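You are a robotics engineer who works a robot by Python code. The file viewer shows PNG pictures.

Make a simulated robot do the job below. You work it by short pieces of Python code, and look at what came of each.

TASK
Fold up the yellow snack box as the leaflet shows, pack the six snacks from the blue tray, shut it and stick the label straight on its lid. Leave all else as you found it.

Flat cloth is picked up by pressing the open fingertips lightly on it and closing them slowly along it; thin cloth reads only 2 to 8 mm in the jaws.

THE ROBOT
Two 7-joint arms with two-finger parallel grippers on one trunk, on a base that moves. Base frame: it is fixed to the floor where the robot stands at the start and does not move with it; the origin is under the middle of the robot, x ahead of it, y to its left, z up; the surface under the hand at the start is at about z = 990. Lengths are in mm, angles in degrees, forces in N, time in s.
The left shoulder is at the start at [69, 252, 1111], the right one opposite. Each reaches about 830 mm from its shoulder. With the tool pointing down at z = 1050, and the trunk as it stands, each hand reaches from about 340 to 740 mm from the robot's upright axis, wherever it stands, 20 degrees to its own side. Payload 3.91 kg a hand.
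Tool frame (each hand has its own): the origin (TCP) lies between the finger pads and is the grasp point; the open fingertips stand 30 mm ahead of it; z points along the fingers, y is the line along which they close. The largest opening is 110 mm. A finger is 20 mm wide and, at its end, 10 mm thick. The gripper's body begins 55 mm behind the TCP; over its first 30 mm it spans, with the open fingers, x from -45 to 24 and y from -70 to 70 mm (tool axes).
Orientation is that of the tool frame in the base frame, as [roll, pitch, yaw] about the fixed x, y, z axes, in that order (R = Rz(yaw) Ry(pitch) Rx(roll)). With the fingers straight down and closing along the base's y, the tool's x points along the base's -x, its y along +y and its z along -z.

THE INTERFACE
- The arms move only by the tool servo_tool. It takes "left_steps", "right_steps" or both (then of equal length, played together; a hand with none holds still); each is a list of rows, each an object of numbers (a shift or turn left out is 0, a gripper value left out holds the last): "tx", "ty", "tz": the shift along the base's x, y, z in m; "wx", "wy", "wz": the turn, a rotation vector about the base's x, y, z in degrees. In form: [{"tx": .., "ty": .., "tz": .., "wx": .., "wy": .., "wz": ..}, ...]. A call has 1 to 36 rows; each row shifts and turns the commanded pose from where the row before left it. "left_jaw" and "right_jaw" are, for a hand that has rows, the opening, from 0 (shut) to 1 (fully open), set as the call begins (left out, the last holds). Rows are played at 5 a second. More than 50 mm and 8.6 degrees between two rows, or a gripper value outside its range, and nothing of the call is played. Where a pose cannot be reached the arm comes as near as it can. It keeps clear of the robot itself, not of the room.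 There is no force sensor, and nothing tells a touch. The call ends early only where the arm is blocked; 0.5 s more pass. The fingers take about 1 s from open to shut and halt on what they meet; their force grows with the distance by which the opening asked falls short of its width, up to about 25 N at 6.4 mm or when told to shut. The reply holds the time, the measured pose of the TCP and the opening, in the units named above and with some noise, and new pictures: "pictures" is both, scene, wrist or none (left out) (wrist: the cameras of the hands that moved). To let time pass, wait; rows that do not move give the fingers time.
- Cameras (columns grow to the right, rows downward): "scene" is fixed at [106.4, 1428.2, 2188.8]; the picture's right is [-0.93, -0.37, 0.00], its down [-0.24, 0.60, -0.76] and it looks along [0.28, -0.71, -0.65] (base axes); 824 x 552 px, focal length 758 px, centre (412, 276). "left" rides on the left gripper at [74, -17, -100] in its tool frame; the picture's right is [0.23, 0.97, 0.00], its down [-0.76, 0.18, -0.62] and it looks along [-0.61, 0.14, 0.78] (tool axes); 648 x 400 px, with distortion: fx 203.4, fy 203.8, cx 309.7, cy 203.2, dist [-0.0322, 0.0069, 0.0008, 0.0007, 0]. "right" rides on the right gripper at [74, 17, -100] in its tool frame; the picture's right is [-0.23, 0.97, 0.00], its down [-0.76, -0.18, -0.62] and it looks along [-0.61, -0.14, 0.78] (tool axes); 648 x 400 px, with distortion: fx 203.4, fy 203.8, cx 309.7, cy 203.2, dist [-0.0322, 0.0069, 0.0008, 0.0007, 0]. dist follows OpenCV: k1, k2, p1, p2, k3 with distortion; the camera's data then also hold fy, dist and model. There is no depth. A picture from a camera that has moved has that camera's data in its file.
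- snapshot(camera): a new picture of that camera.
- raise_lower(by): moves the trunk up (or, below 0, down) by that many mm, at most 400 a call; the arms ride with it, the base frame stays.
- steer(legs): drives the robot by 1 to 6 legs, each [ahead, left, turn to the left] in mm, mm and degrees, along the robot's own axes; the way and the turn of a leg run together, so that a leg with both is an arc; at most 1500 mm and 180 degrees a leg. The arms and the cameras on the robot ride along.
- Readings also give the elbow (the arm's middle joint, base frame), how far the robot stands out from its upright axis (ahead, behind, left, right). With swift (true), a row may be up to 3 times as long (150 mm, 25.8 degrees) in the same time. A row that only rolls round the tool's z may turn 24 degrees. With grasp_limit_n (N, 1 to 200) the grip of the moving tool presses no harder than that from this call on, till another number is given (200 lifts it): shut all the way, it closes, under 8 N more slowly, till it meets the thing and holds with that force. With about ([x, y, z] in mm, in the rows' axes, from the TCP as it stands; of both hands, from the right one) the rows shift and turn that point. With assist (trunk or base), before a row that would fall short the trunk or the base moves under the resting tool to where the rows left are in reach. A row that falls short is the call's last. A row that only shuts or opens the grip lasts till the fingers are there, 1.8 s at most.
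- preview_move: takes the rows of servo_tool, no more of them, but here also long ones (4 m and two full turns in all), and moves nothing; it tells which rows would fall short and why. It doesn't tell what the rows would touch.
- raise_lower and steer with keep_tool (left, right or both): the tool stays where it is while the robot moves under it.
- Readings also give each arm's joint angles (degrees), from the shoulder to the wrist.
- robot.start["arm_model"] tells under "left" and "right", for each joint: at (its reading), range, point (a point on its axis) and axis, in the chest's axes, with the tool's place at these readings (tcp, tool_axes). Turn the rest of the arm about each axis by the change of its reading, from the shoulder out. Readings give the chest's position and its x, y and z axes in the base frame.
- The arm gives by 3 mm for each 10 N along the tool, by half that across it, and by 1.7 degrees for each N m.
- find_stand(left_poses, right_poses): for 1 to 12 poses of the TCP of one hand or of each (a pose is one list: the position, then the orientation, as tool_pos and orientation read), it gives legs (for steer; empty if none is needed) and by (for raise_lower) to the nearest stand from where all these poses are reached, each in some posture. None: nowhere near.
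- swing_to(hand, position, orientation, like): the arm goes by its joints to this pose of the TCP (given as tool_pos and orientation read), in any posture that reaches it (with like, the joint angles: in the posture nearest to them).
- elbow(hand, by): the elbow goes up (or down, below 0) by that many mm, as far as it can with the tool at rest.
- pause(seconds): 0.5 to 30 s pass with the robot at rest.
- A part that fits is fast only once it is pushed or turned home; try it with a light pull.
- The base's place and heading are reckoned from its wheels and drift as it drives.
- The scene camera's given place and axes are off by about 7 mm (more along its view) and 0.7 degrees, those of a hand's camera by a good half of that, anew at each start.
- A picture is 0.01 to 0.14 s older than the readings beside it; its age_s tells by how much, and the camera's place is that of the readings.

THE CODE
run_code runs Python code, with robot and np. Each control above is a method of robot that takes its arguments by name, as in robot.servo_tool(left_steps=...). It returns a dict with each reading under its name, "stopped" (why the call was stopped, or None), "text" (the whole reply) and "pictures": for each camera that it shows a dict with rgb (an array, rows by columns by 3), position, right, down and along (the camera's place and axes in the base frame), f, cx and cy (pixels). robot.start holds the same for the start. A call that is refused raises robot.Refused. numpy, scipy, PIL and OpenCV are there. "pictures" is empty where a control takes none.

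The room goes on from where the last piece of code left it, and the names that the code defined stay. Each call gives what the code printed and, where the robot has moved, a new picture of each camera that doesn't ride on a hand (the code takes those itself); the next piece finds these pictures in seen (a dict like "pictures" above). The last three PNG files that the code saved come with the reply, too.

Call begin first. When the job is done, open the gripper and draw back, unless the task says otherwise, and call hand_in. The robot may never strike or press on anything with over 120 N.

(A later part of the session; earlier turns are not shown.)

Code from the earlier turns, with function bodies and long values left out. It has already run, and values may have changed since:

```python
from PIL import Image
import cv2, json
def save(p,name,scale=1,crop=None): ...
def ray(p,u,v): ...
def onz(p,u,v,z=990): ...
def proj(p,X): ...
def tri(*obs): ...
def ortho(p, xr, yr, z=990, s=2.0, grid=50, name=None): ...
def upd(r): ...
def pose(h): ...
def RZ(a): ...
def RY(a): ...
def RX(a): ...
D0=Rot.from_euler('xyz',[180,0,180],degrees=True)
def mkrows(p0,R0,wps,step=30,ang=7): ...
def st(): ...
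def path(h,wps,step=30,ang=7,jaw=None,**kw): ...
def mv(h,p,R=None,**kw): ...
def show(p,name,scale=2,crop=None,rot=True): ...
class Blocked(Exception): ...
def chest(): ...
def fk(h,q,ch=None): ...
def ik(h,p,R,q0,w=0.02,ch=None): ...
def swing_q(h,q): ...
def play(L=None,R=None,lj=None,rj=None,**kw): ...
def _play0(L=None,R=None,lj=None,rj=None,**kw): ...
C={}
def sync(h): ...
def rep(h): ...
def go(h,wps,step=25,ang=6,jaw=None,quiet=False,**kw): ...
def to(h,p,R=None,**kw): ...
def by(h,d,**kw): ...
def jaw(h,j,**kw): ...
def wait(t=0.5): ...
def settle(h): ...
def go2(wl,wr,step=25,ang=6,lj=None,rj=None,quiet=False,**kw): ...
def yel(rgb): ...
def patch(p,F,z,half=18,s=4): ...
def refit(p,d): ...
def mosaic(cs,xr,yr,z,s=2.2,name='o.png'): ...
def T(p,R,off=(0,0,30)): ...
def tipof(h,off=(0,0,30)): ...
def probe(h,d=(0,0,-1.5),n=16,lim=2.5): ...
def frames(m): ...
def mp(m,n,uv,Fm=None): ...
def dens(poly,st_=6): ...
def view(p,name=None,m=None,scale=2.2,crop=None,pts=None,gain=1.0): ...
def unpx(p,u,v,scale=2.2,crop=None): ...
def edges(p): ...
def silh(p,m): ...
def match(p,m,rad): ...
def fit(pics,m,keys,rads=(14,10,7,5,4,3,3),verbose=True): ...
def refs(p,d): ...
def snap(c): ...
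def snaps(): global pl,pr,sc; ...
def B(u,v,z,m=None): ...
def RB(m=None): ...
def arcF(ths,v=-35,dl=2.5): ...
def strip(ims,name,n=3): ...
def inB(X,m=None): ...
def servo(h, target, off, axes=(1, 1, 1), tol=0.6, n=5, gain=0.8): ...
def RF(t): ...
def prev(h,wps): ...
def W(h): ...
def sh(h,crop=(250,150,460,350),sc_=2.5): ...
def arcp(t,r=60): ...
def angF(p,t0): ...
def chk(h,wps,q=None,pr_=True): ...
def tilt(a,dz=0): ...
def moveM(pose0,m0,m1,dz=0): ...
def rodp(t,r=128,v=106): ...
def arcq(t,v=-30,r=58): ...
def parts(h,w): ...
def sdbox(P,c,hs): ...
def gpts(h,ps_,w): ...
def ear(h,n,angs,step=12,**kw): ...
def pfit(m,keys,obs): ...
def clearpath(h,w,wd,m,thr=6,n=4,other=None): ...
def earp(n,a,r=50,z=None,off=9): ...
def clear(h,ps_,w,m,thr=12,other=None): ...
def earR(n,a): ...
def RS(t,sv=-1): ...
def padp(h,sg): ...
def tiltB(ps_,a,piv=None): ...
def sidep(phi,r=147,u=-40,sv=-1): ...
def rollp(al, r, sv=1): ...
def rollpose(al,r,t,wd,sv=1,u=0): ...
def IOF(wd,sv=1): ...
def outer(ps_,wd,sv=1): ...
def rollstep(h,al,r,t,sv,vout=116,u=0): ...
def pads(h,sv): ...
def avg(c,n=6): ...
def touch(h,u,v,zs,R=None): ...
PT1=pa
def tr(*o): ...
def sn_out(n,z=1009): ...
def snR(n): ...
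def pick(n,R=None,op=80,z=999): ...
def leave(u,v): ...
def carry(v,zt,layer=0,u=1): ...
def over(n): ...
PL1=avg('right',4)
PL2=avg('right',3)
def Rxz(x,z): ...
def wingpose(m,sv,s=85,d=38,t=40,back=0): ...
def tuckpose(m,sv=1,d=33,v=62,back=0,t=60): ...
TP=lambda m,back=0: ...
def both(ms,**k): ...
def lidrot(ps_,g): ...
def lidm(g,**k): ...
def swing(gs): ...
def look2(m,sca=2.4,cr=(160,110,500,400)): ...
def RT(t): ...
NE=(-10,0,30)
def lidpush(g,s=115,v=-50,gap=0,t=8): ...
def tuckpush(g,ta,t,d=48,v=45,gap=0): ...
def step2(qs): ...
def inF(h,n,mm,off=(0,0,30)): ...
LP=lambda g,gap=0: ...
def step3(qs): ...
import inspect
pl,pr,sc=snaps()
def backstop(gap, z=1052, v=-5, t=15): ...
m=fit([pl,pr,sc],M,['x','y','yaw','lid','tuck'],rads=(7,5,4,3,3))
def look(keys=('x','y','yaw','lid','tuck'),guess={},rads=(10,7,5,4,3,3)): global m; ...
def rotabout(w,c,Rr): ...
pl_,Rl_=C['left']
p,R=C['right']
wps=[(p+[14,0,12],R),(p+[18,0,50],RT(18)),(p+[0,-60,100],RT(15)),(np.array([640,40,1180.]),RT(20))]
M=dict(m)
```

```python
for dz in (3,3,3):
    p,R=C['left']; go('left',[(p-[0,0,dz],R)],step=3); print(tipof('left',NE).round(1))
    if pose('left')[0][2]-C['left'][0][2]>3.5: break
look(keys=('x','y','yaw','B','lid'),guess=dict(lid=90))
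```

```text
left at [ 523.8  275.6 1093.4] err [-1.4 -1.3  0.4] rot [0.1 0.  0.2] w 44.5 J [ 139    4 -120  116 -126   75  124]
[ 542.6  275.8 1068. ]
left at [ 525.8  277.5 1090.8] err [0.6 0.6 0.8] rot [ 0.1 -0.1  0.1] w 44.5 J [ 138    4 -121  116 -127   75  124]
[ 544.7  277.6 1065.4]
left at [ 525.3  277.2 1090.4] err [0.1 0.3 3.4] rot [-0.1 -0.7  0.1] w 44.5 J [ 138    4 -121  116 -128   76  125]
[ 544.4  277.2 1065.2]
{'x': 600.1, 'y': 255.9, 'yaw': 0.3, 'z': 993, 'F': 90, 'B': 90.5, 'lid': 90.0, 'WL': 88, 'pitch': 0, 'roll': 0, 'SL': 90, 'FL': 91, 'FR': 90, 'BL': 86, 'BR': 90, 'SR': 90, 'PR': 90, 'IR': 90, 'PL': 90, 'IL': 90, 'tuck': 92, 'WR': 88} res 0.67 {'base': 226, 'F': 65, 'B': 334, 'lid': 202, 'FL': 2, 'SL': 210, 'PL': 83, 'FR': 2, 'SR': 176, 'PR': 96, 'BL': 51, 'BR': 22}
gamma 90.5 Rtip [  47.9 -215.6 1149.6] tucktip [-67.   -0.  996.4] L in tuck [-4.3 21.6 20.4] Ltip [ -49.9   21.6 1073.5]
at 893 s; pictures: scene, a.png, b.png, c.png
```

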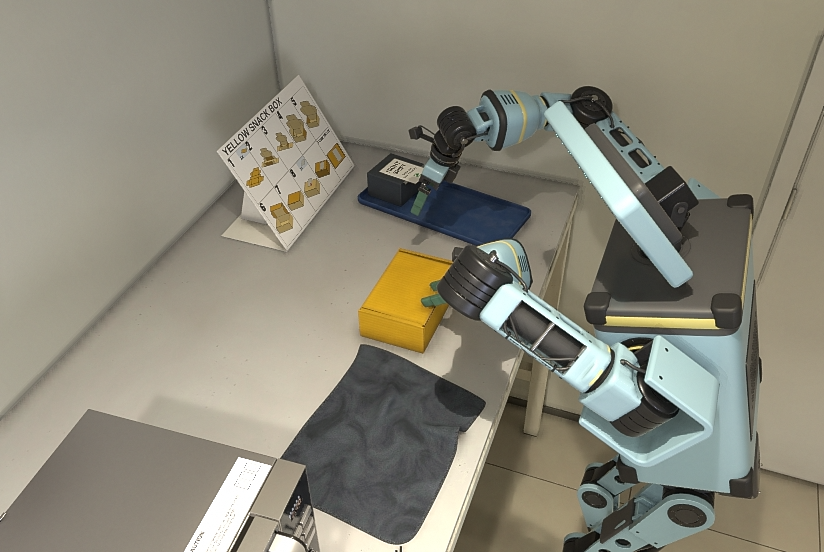

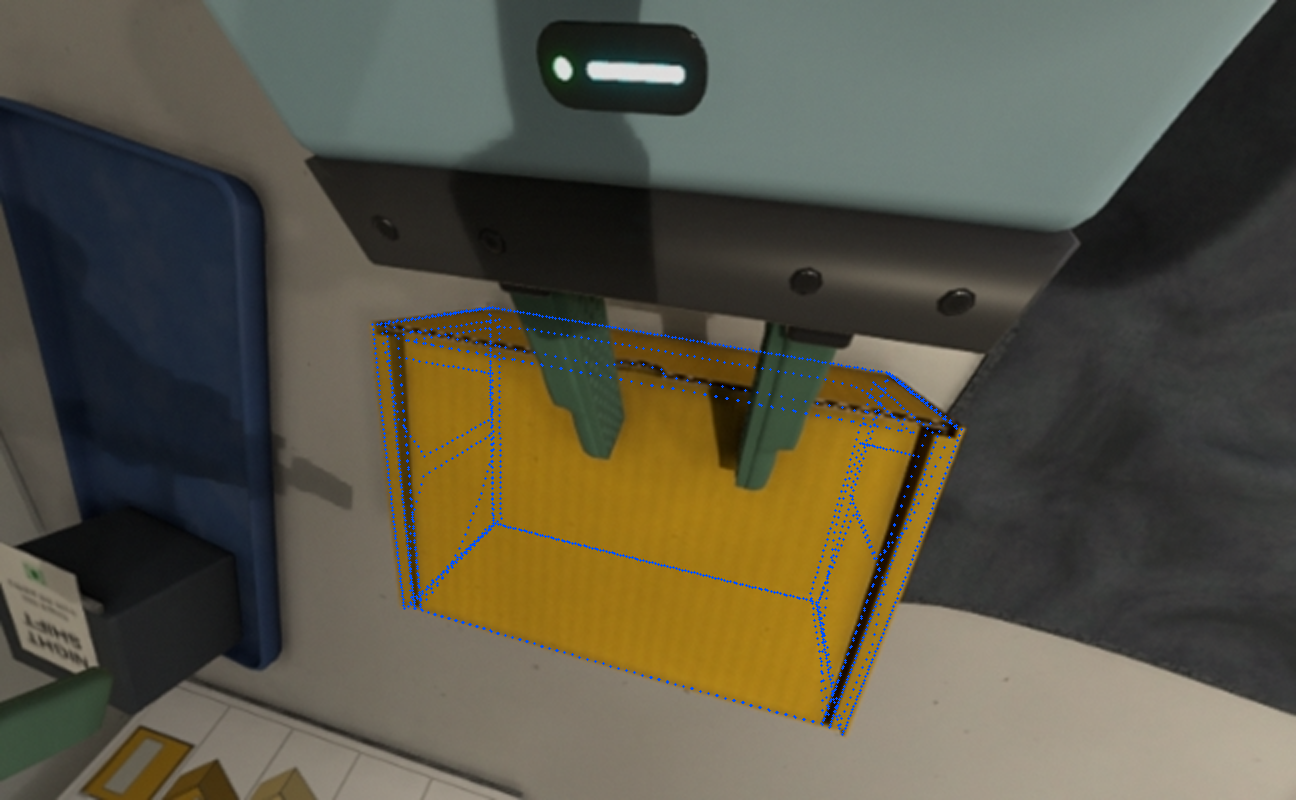

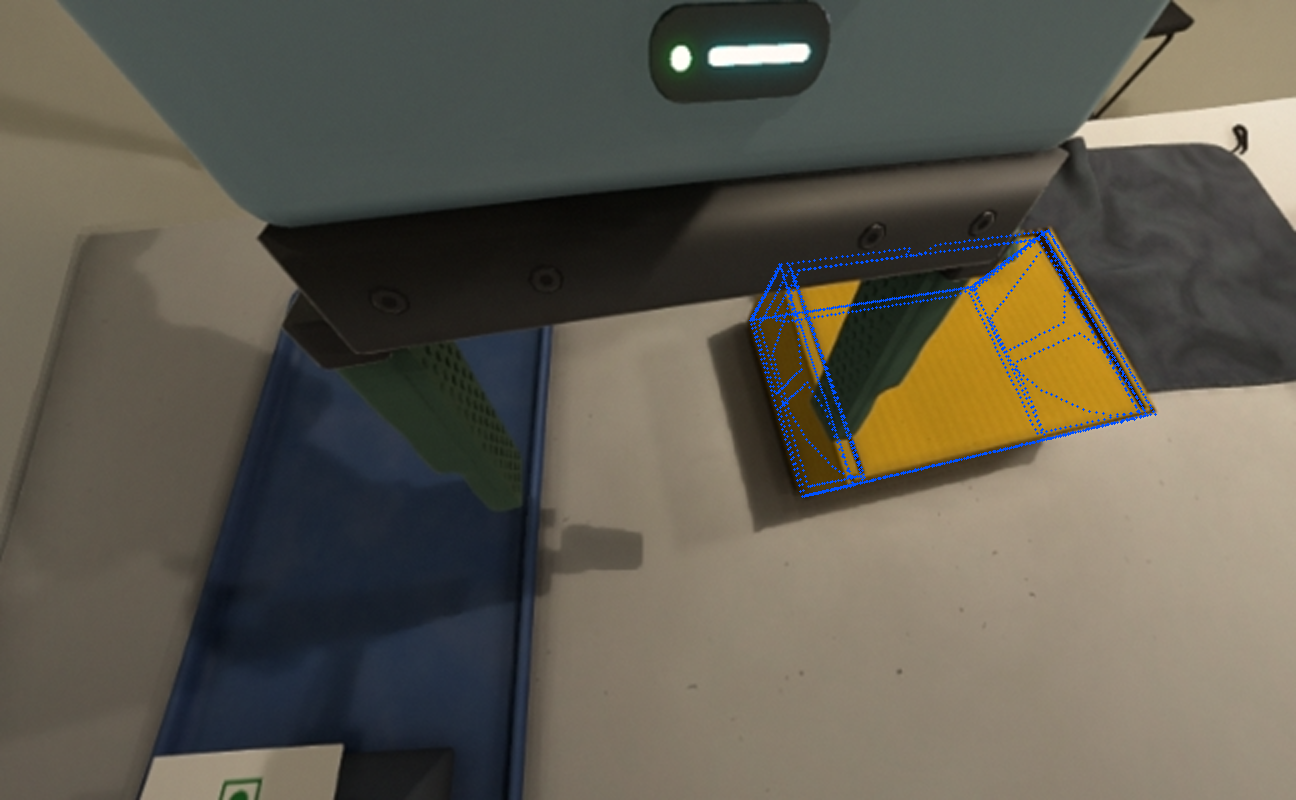

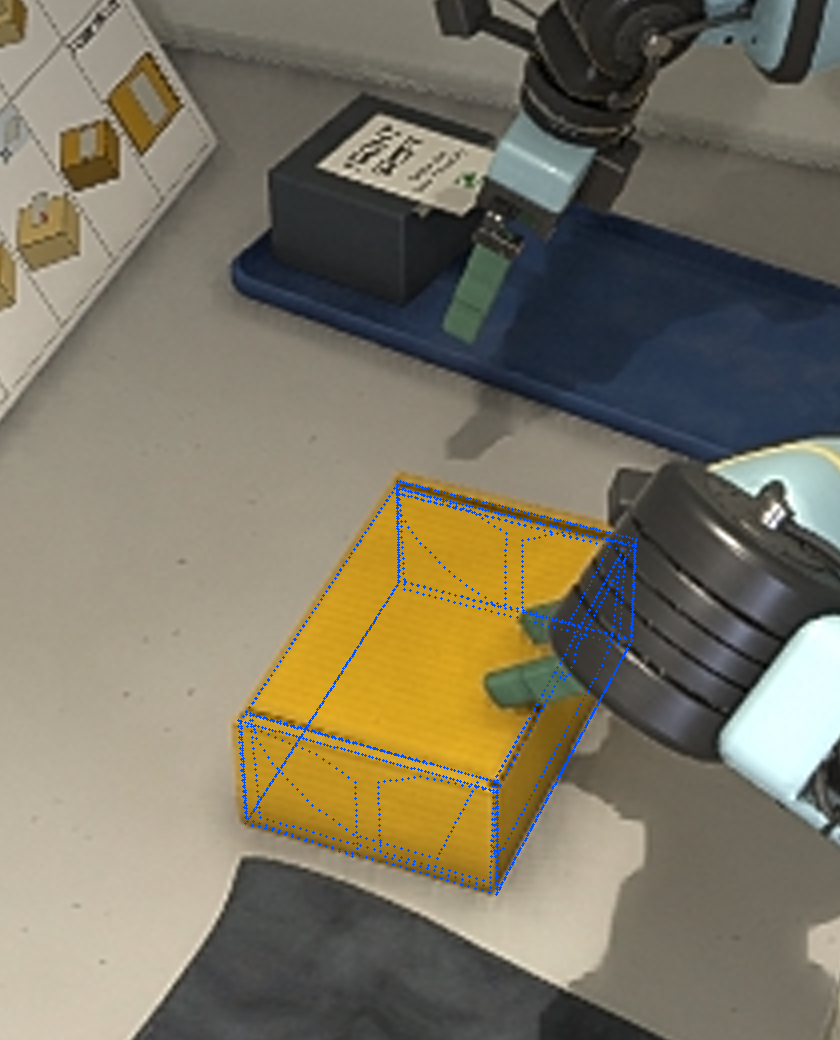

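```python
M=dict(m)
p,R=C['left']; go('left',[(p+[0,0,12],R),(p+[-45,0,30],R)],step=8)
snaps(); a0=pl
robot.pause(seconds=5); 
look(keys=('x','y','yaw','B','lid'))
im=np.vstack([view(a0,None,None,4,(180,150,500,330)),view(pl,None,None,4,(180,150,500,330))]); Image.fromarray(im).save('a.png')
view(sc,'c.png',None,6,(340,230,480,370));
```

```text
left at [ 479.   275.7 1117.8] err [-1.2 -1.2  0.8] rot [ 0.1 -0.1  0.1] w 44.5 J [ 142    4 -116  123 -122   80  127]
{'x': 601.6, 'y': 255.3, 'yaw': 0.3, 'z': 993, 'F': 90, 'B': 90.4, 'lid': 90.0, 'WL': 88, 'pitch': 0, 'roll': 0, 'SL': 90, 'FL': 91, 'FR': 90, 'BL': 86, 'BR': 90, 'SR': 90, 'PR': 90, 'IR': 90, 'PL': 90, 'IL': 90, 'tuck': 92, 'WR': 88} res 0.57 {'base': 273, 'F': 104, 'B': 342, 'lid': 204, 'FL': 2, 'SL': 210, 'PL': 82, 'FR': 2, 'SR': 197, 'PR': 98, 'BL': 56, 'BR': 24}
gamma 90.4 Rtip [  47.  -215.2 1150.4] tucktip [-67.   -0.  996.6] L in tuck [-33.3  21.  -26.5] Ltip [ -97.9   21.  1100.6]
at 900 s; pictures: scene, b.png, a.png, c.png
```

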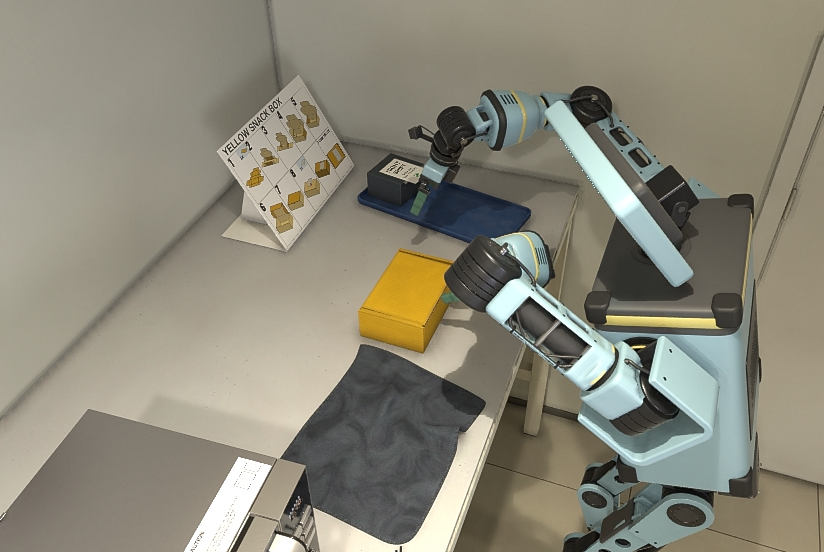

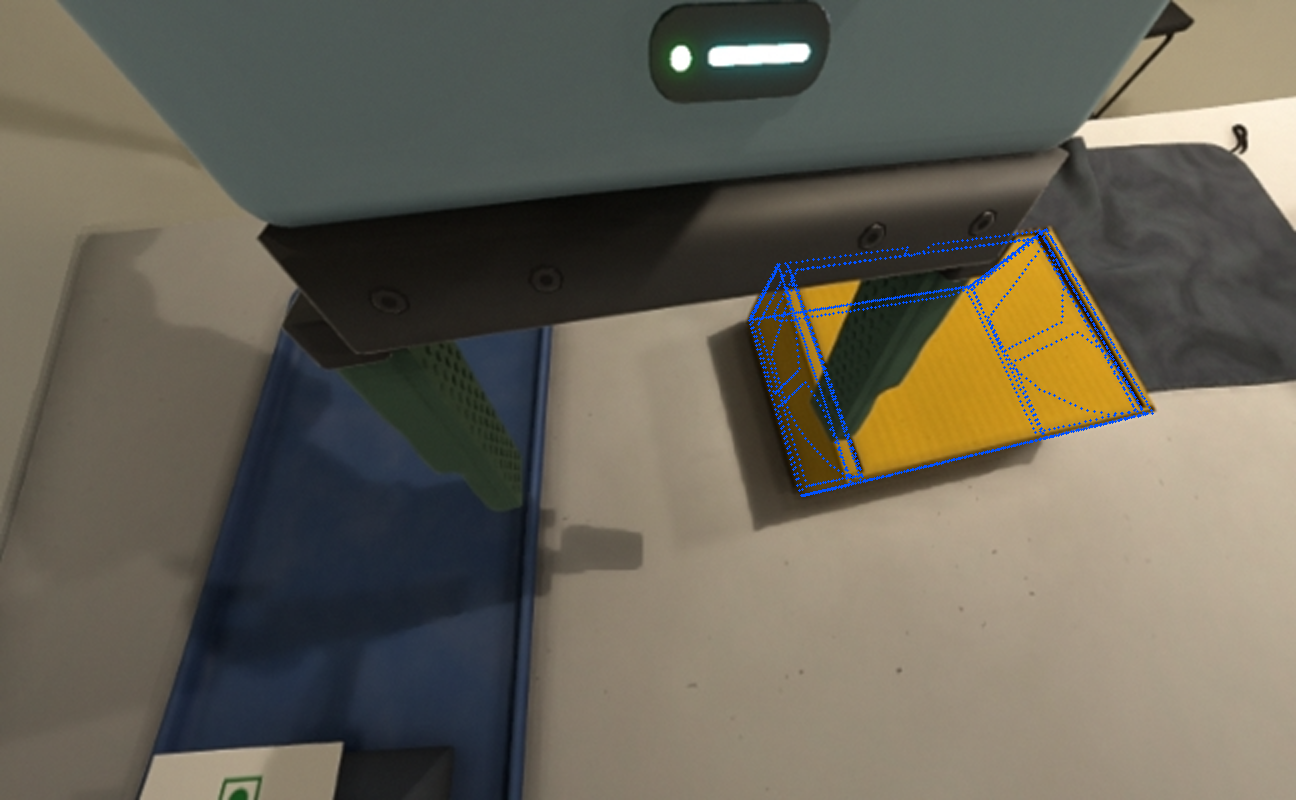

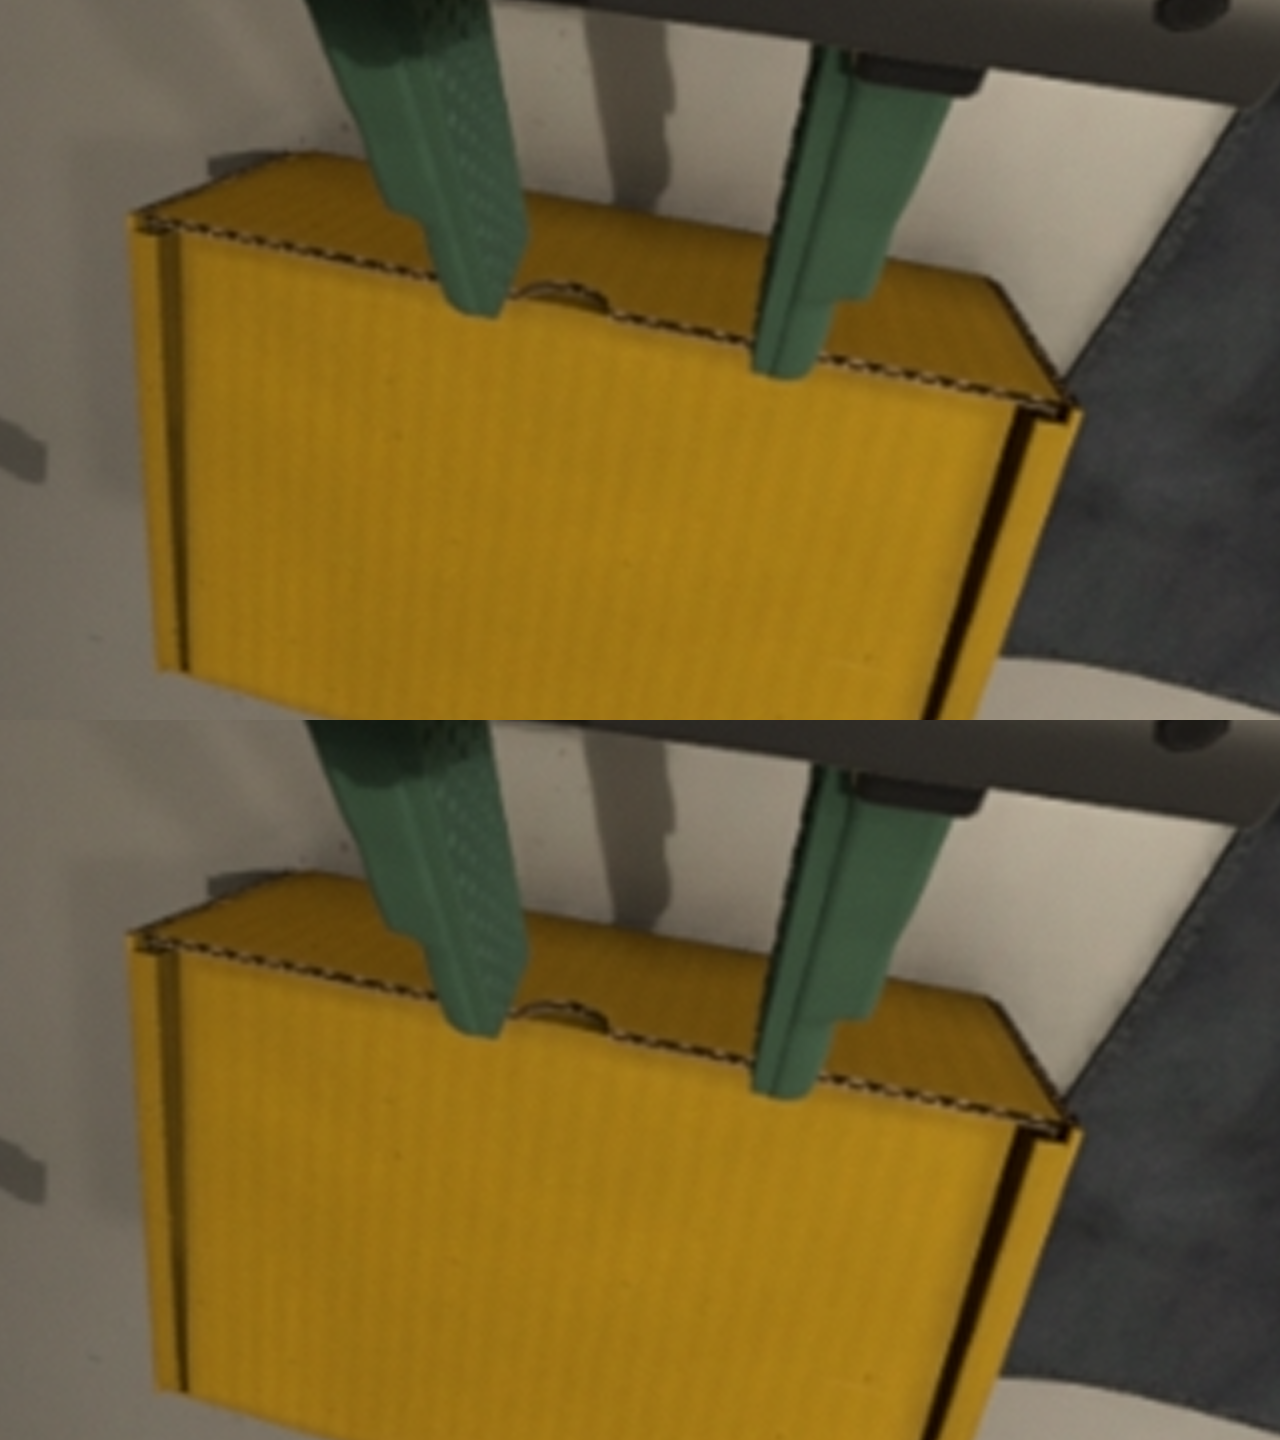

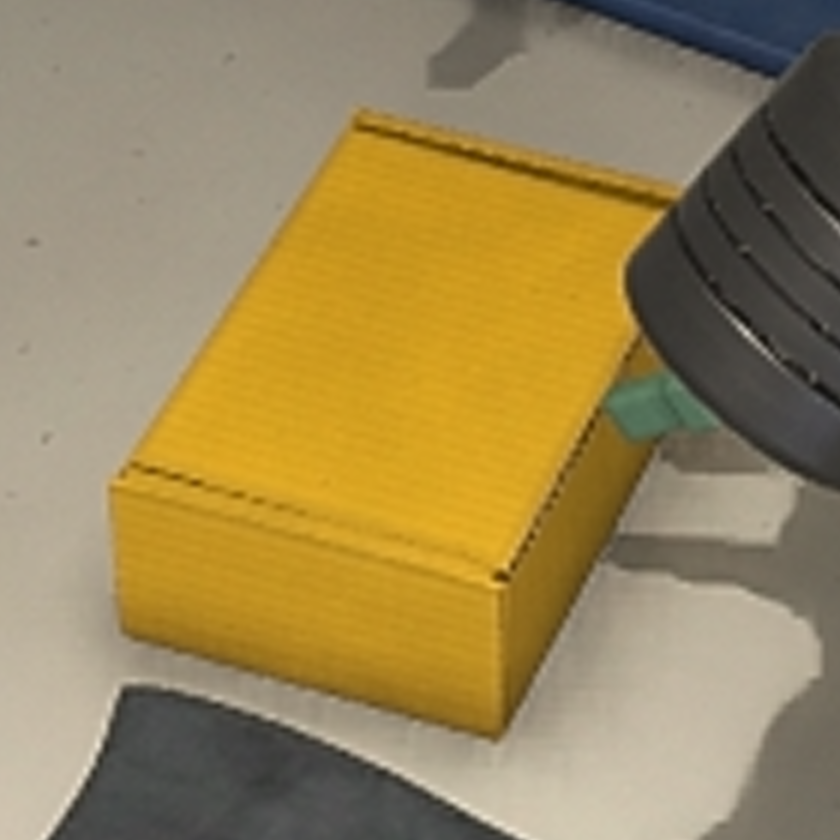

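```python
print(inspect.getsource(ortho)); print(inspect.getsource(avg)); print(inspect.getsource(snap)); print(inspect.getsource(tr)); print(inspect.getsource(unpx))
M=dict(m)
go('left',[(np.array([520,275,1165.]),RT(62))],step=15)
PLd=avg('left',8)
im=ortho(PLd,(510,690),(130,380),1069,5,0,None) if False else None
view(PLd,'a.png',None,2.2)
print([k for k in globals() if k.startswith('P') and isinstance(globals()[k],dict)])
```

```text
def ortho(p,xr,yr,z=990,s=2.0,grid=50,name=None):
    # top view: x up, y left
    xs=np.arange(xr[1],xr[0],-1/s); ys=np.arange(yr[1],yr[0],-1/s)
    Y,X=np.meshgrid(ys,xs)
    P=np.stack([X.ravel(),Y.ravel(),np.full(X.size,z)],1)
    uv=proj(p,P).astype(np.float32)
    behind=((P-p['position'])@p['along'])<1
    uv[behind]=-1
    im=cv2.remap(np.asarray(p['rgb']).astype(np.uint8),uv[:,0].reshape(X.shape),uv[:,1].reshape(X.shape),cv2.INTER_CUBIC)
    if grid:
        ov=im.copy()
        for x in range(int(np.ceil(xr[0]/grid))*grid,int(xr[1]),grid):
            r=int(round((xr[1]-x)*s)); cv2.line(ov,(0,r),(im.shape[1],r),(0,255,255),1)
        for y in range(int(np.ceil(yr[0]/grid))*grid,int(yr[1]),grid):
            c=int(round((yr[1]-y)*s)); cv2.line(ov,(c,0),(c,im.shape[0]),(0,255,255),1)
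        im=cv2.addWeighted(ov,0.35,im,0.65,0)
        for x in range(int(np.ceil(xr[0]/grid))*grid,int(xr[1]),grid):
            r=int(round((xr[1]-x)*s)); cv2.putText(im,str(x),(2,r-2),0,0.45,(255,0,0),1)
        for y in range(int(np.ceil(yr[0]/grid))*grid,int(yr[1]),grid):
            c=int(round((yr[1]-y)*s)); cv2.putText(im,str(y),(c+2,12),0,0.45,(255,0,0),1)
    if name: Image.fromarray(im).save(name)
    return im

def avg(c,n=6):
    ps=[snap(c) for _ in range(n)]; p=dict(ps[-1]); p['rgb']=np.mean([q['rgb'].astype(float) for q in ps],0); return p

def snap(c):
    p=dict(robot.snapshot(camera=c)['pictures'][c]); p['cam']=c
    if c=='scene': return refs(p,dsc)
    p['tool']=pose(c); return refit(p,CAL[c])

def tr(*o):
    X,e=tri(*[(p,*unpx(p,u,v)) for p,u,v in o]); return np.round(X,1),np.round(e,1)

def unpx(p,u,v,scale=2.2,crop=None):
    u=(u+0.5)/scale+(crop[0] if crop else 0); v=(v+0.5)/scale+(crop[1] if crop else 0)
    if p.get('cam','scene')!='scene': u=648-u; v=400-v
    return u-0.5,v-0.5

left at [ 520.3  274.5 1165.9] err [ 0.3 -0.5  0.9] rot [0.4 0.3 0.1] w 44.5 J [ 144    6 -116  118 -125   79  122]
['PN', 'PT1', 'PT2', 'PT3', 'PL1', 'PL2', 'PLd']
at 901 s; pictures: scene, a.png
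```

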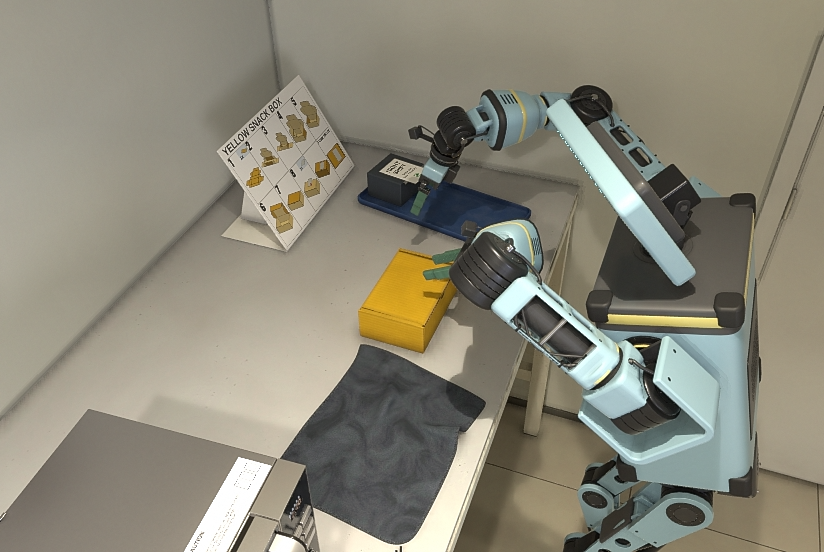

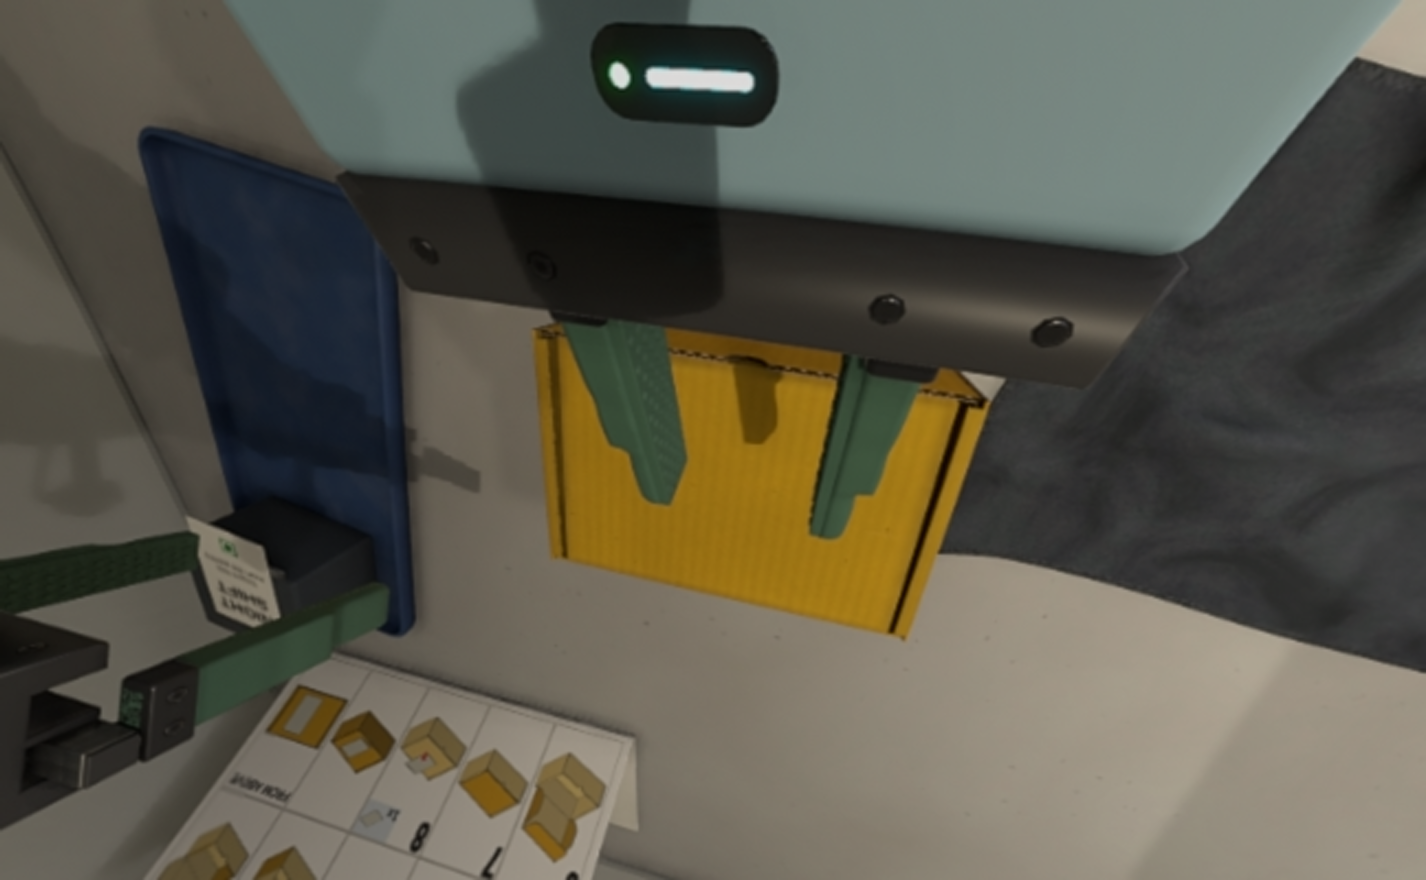

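```python
def up(p,name,scale=2.2,crop=None,gain=1):
    im=np.clip(np.asarray(p['rgb'])*gain,0,255).astype(np.uint8)
    if crop: im=im[crop[1]:crop[3],crop[0]:crop[2]]
    im=cv2.resize(im,None,fx=scale,fy=scale,interpolation=cv2.INTER_CUBIC); Image.fromarray(im).save(name)
up(PL1,'a.png'); up(PL2,'b.png'); up(PT1,'c.png')
for p in (PL1,PL2,PT1): print(p['cam'],p['position'].round(),p['along'].round(2))
```

```text
right [ 686.   -7. 1197.] [-0.2 -0.6 -0.8]
right [ 629.  -66. 1173.] [-0.2 -0.6 -0.8]
right [ 537. -110. 1259.] [ 0.6 -0.1 -0.8]
at 901 s; pictures: a.png, b.png, c.png
```

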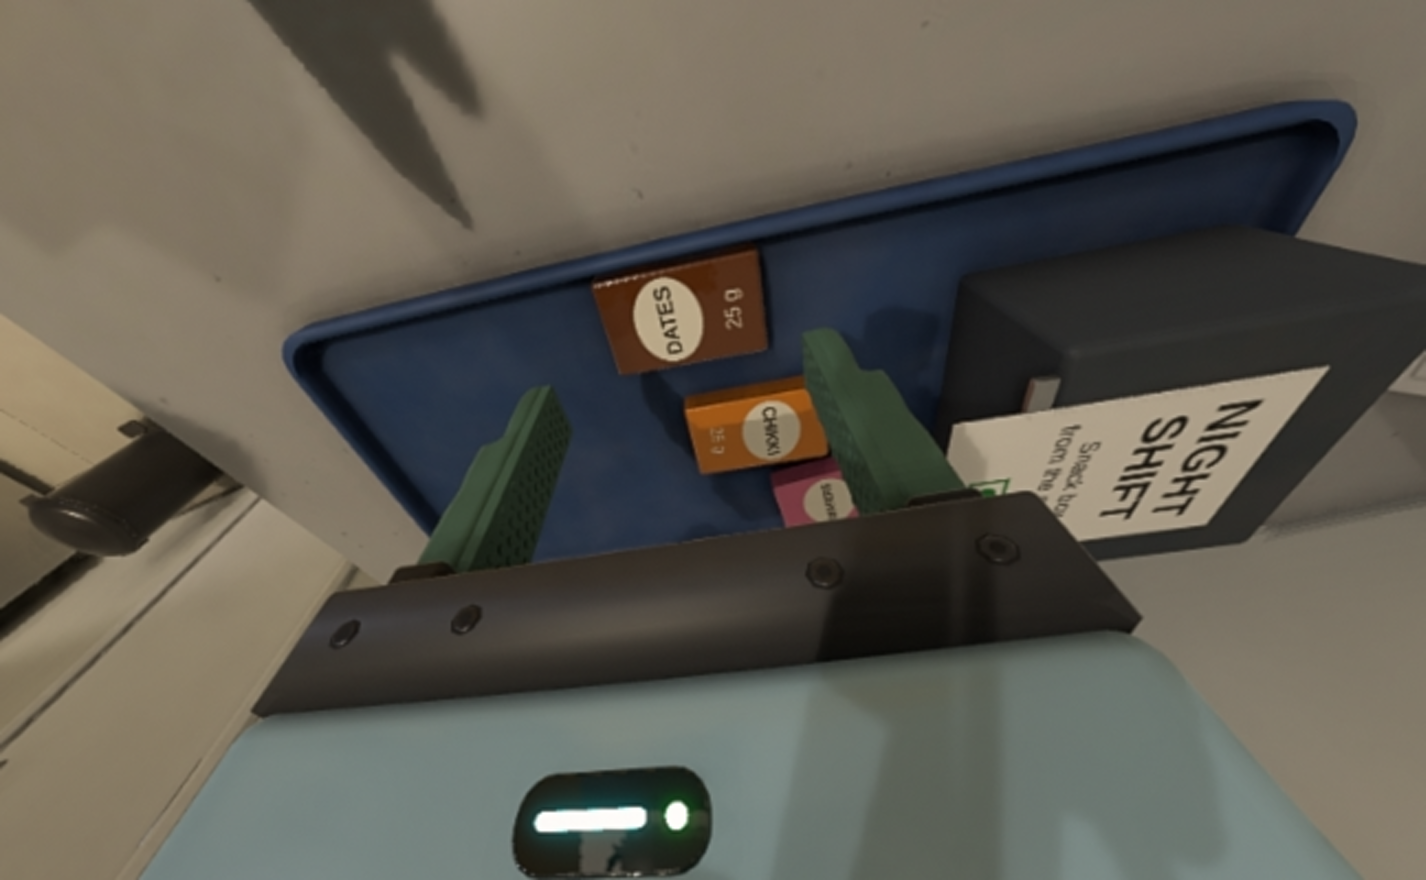

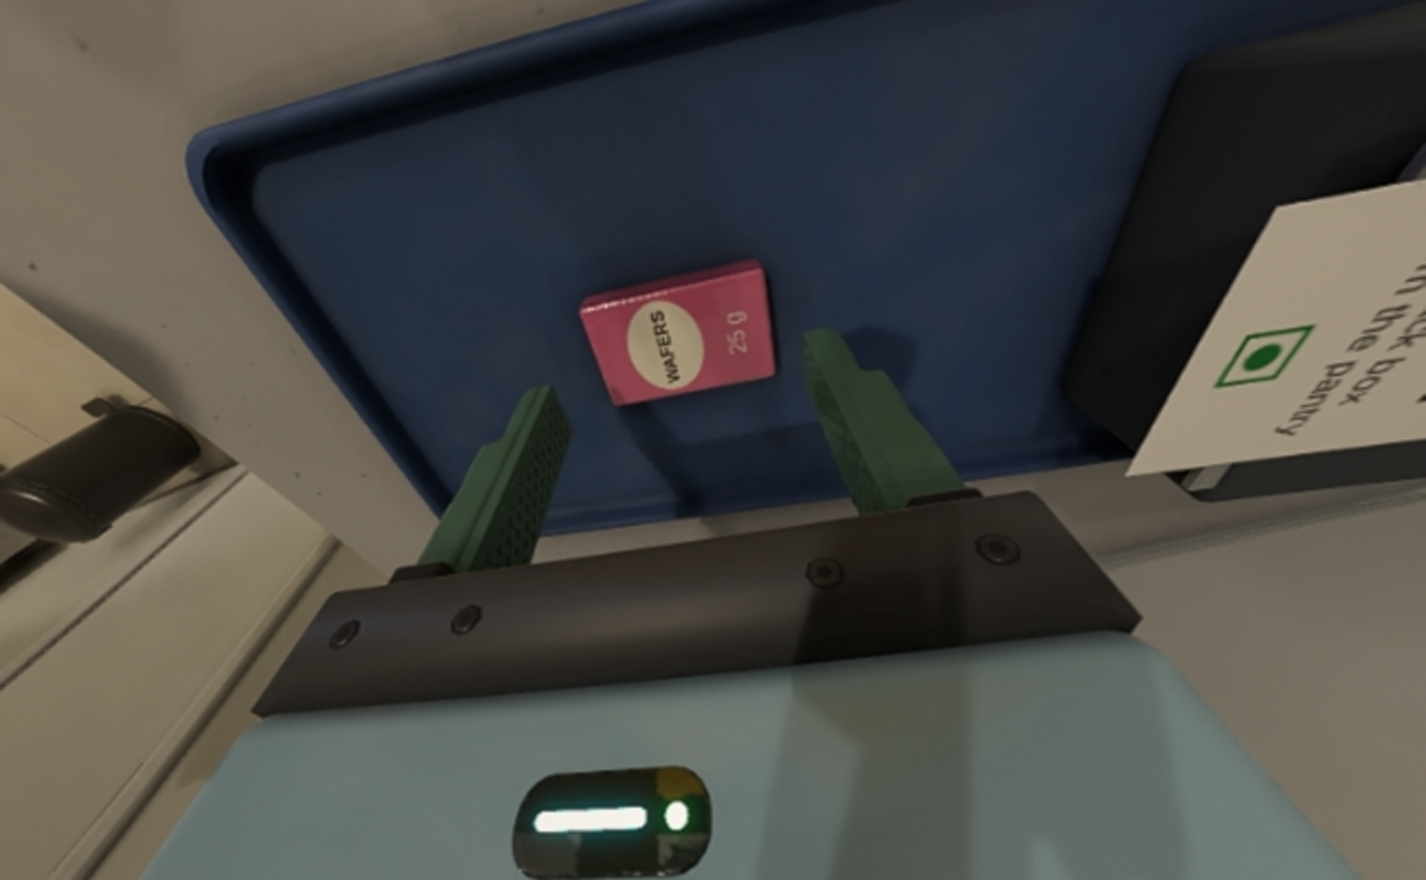

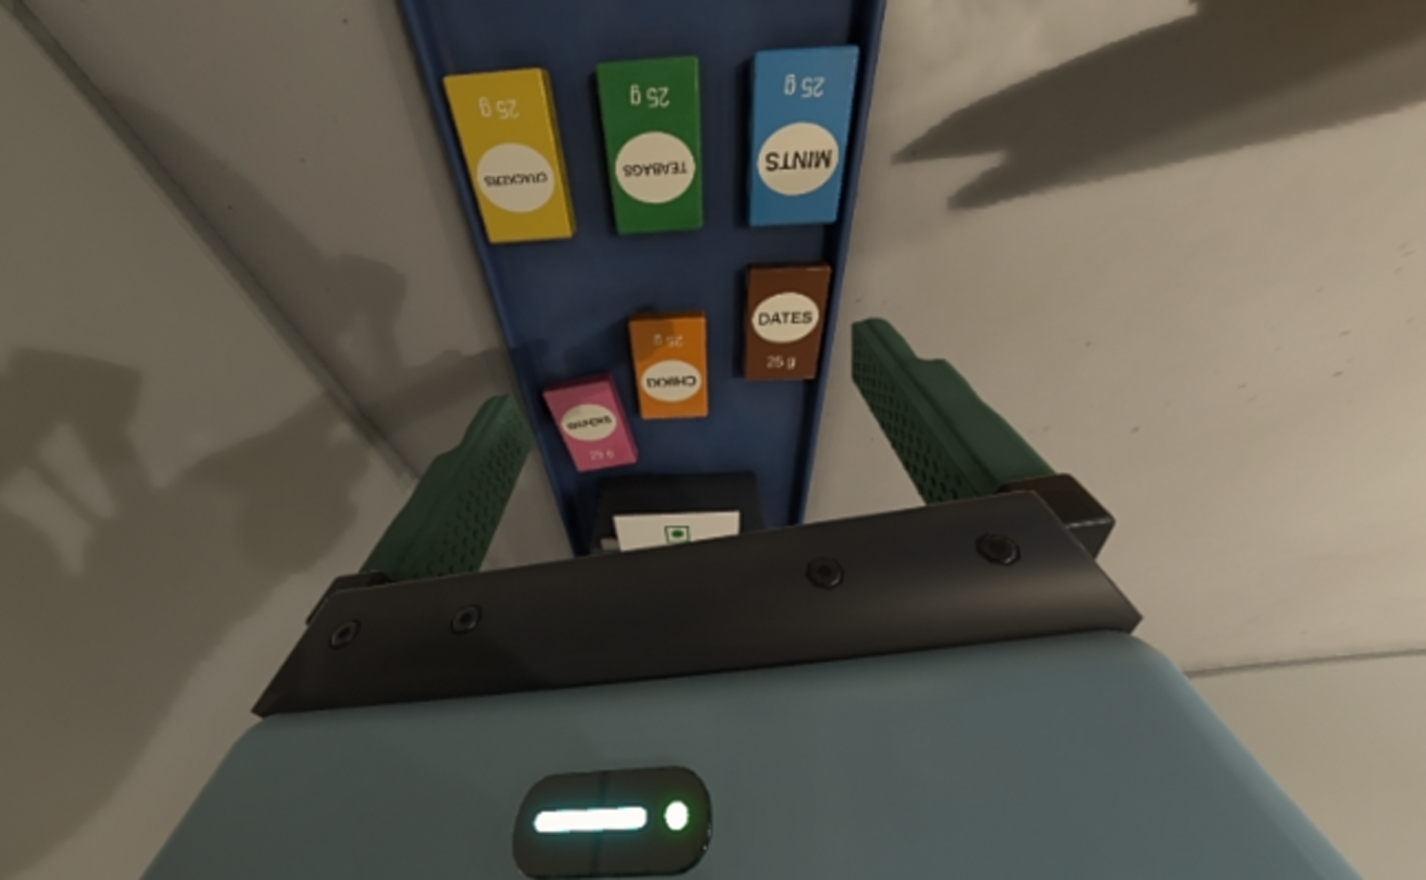

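```python
sync('right')
RH=lambda t,yaw=0: RZ(yaw)*RY(-t)*RZ(180)*D0
wps=[(np.array([700,20,1180.]),RH(50)),(np.array([790,10,1140.]),RH(80)),(np.array([865,0,1085.]),RH(88))]
chk('right',wps)
for w in wps: print(clear('right',w,110,M))
# leaflet corners
print(tr((sc,*(np.array([287,251])*2.2)),(PLd,634,738)) if False else '')
print(onz(sc,287,251,991), onz(sc,355,170,991))
```

```text
[ 132   43 -113   92 -114   53   61] err 0.0 elbow [ 316. -175. 1322.] wrist [ 554.   20. 1302.]
[  94   39  -75   79 -164   40   66] err 10.6 elbow [ 344. -158. 1167.] wrist [ 606.    4. 1185.]
[  79  -12   44   45 -153   20  -70] err 0.0 elbow [ 377.   81. 1088.] wrist [ 675.    0. 1092.]
[]
[]
[]

[979.2 160.9 991. ] [ 981.1 -246.8  991. ]
at 901 s; pictures: none, as the robot has not moved
```

```python
wps=[(np.array([720,-40,1175.]),RH(40,-10)),(np.array([810,-140,1150.]),RH(55,-15))]
chk('right',wps)
for w in wps: print(clear('right',w,110,M))
print(prev('right',wps))
```

```text
[ 132   40 -114   77 -100   59   52] err 0.0 elbow [ 326. -161. 1325.] wrist [ 600.  -19. 1321.]
[ 121   35 -115   52 -108   39   48] err 0.0 elbow [ 354. -141. 1279.] wrist [ 660. -100. 1259.]
[]
[]
every row is in reach
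None
at 901 s; pictures: scene
```

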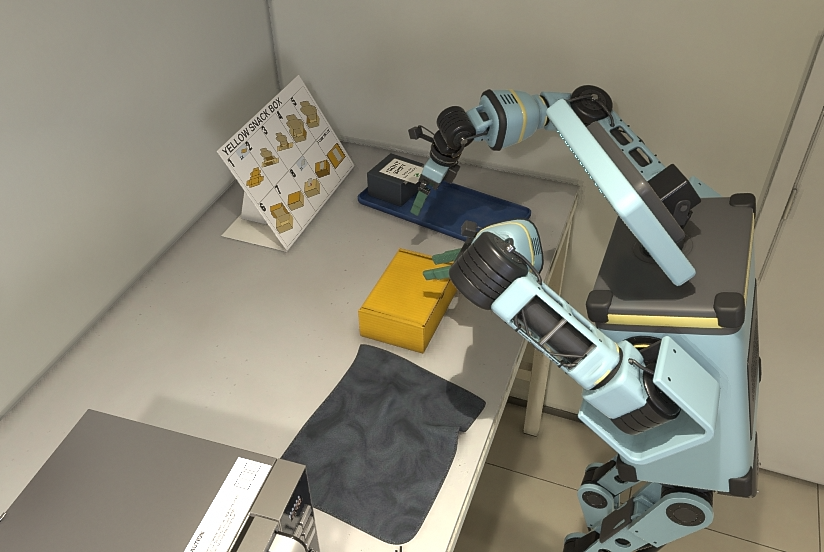

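```python
go('right',wps[:1],step=20); PA=avg('right',4); st()
go('right',wps[1:],step=20); PB=avg('right',10); st()
view(PA,'a.png'); view(PB,'b.png');
```

```text
right at [ 721.   -39.9 1175.1] err [1.  0.1 0.1] rot [ 0.2  0.5 -0.1] w 110.0 J [ 131   39 -113   76 -100   60   51]
left [520.7, 274.2, 1166.1] [-179.1, -61.7, -0.5] w 44.5 J [144.2, 5.5, -116.4, 117.7, -124.8, 78.9, 121.4] E [349.4, 540.2, 1411.9]
right [721.0, -39.9, 1175.1] [-179.9, -39.5, -10.2] w 110.0 J [131.1, 39.4, -113.1, 76.3, -99.7, 60.1, 50.9] E [326.4, -162.1, 1319.7]
chest [56.6, 283.4, 1224.5] base [40.9, 281.1, -0.3] t 903.1
right at [ 811.2 -141.  1149.2] err [ 1.2 -1.  -0.8] rot [0.  0.3 0.1] w 110.0 J [ 120   35 -114   51 -107   39   46]
left [520.7, 274.5, 1166.1] [-179.1, -61.7, -0.5] w 44.5 J [144.2, 5.5, -116.4, 117.7, -124.8, 78.9, 121.4] E [349.4, 540.2, 1411.9]
right [811.2, -141.0, 1149.2] [179.9, -54.7, -14.8] w 110.0 J [120.4, 35.1, -113.8, 50.8, -107.0, 39.4, 45.5] E [352.4, -138.9, 1276.6]
chest [56.6, 283.6, 1224.5] base [40.9, 281.1, -0.3] t 905.0
at 905 s; pictures: scene, a.png, b.png
```

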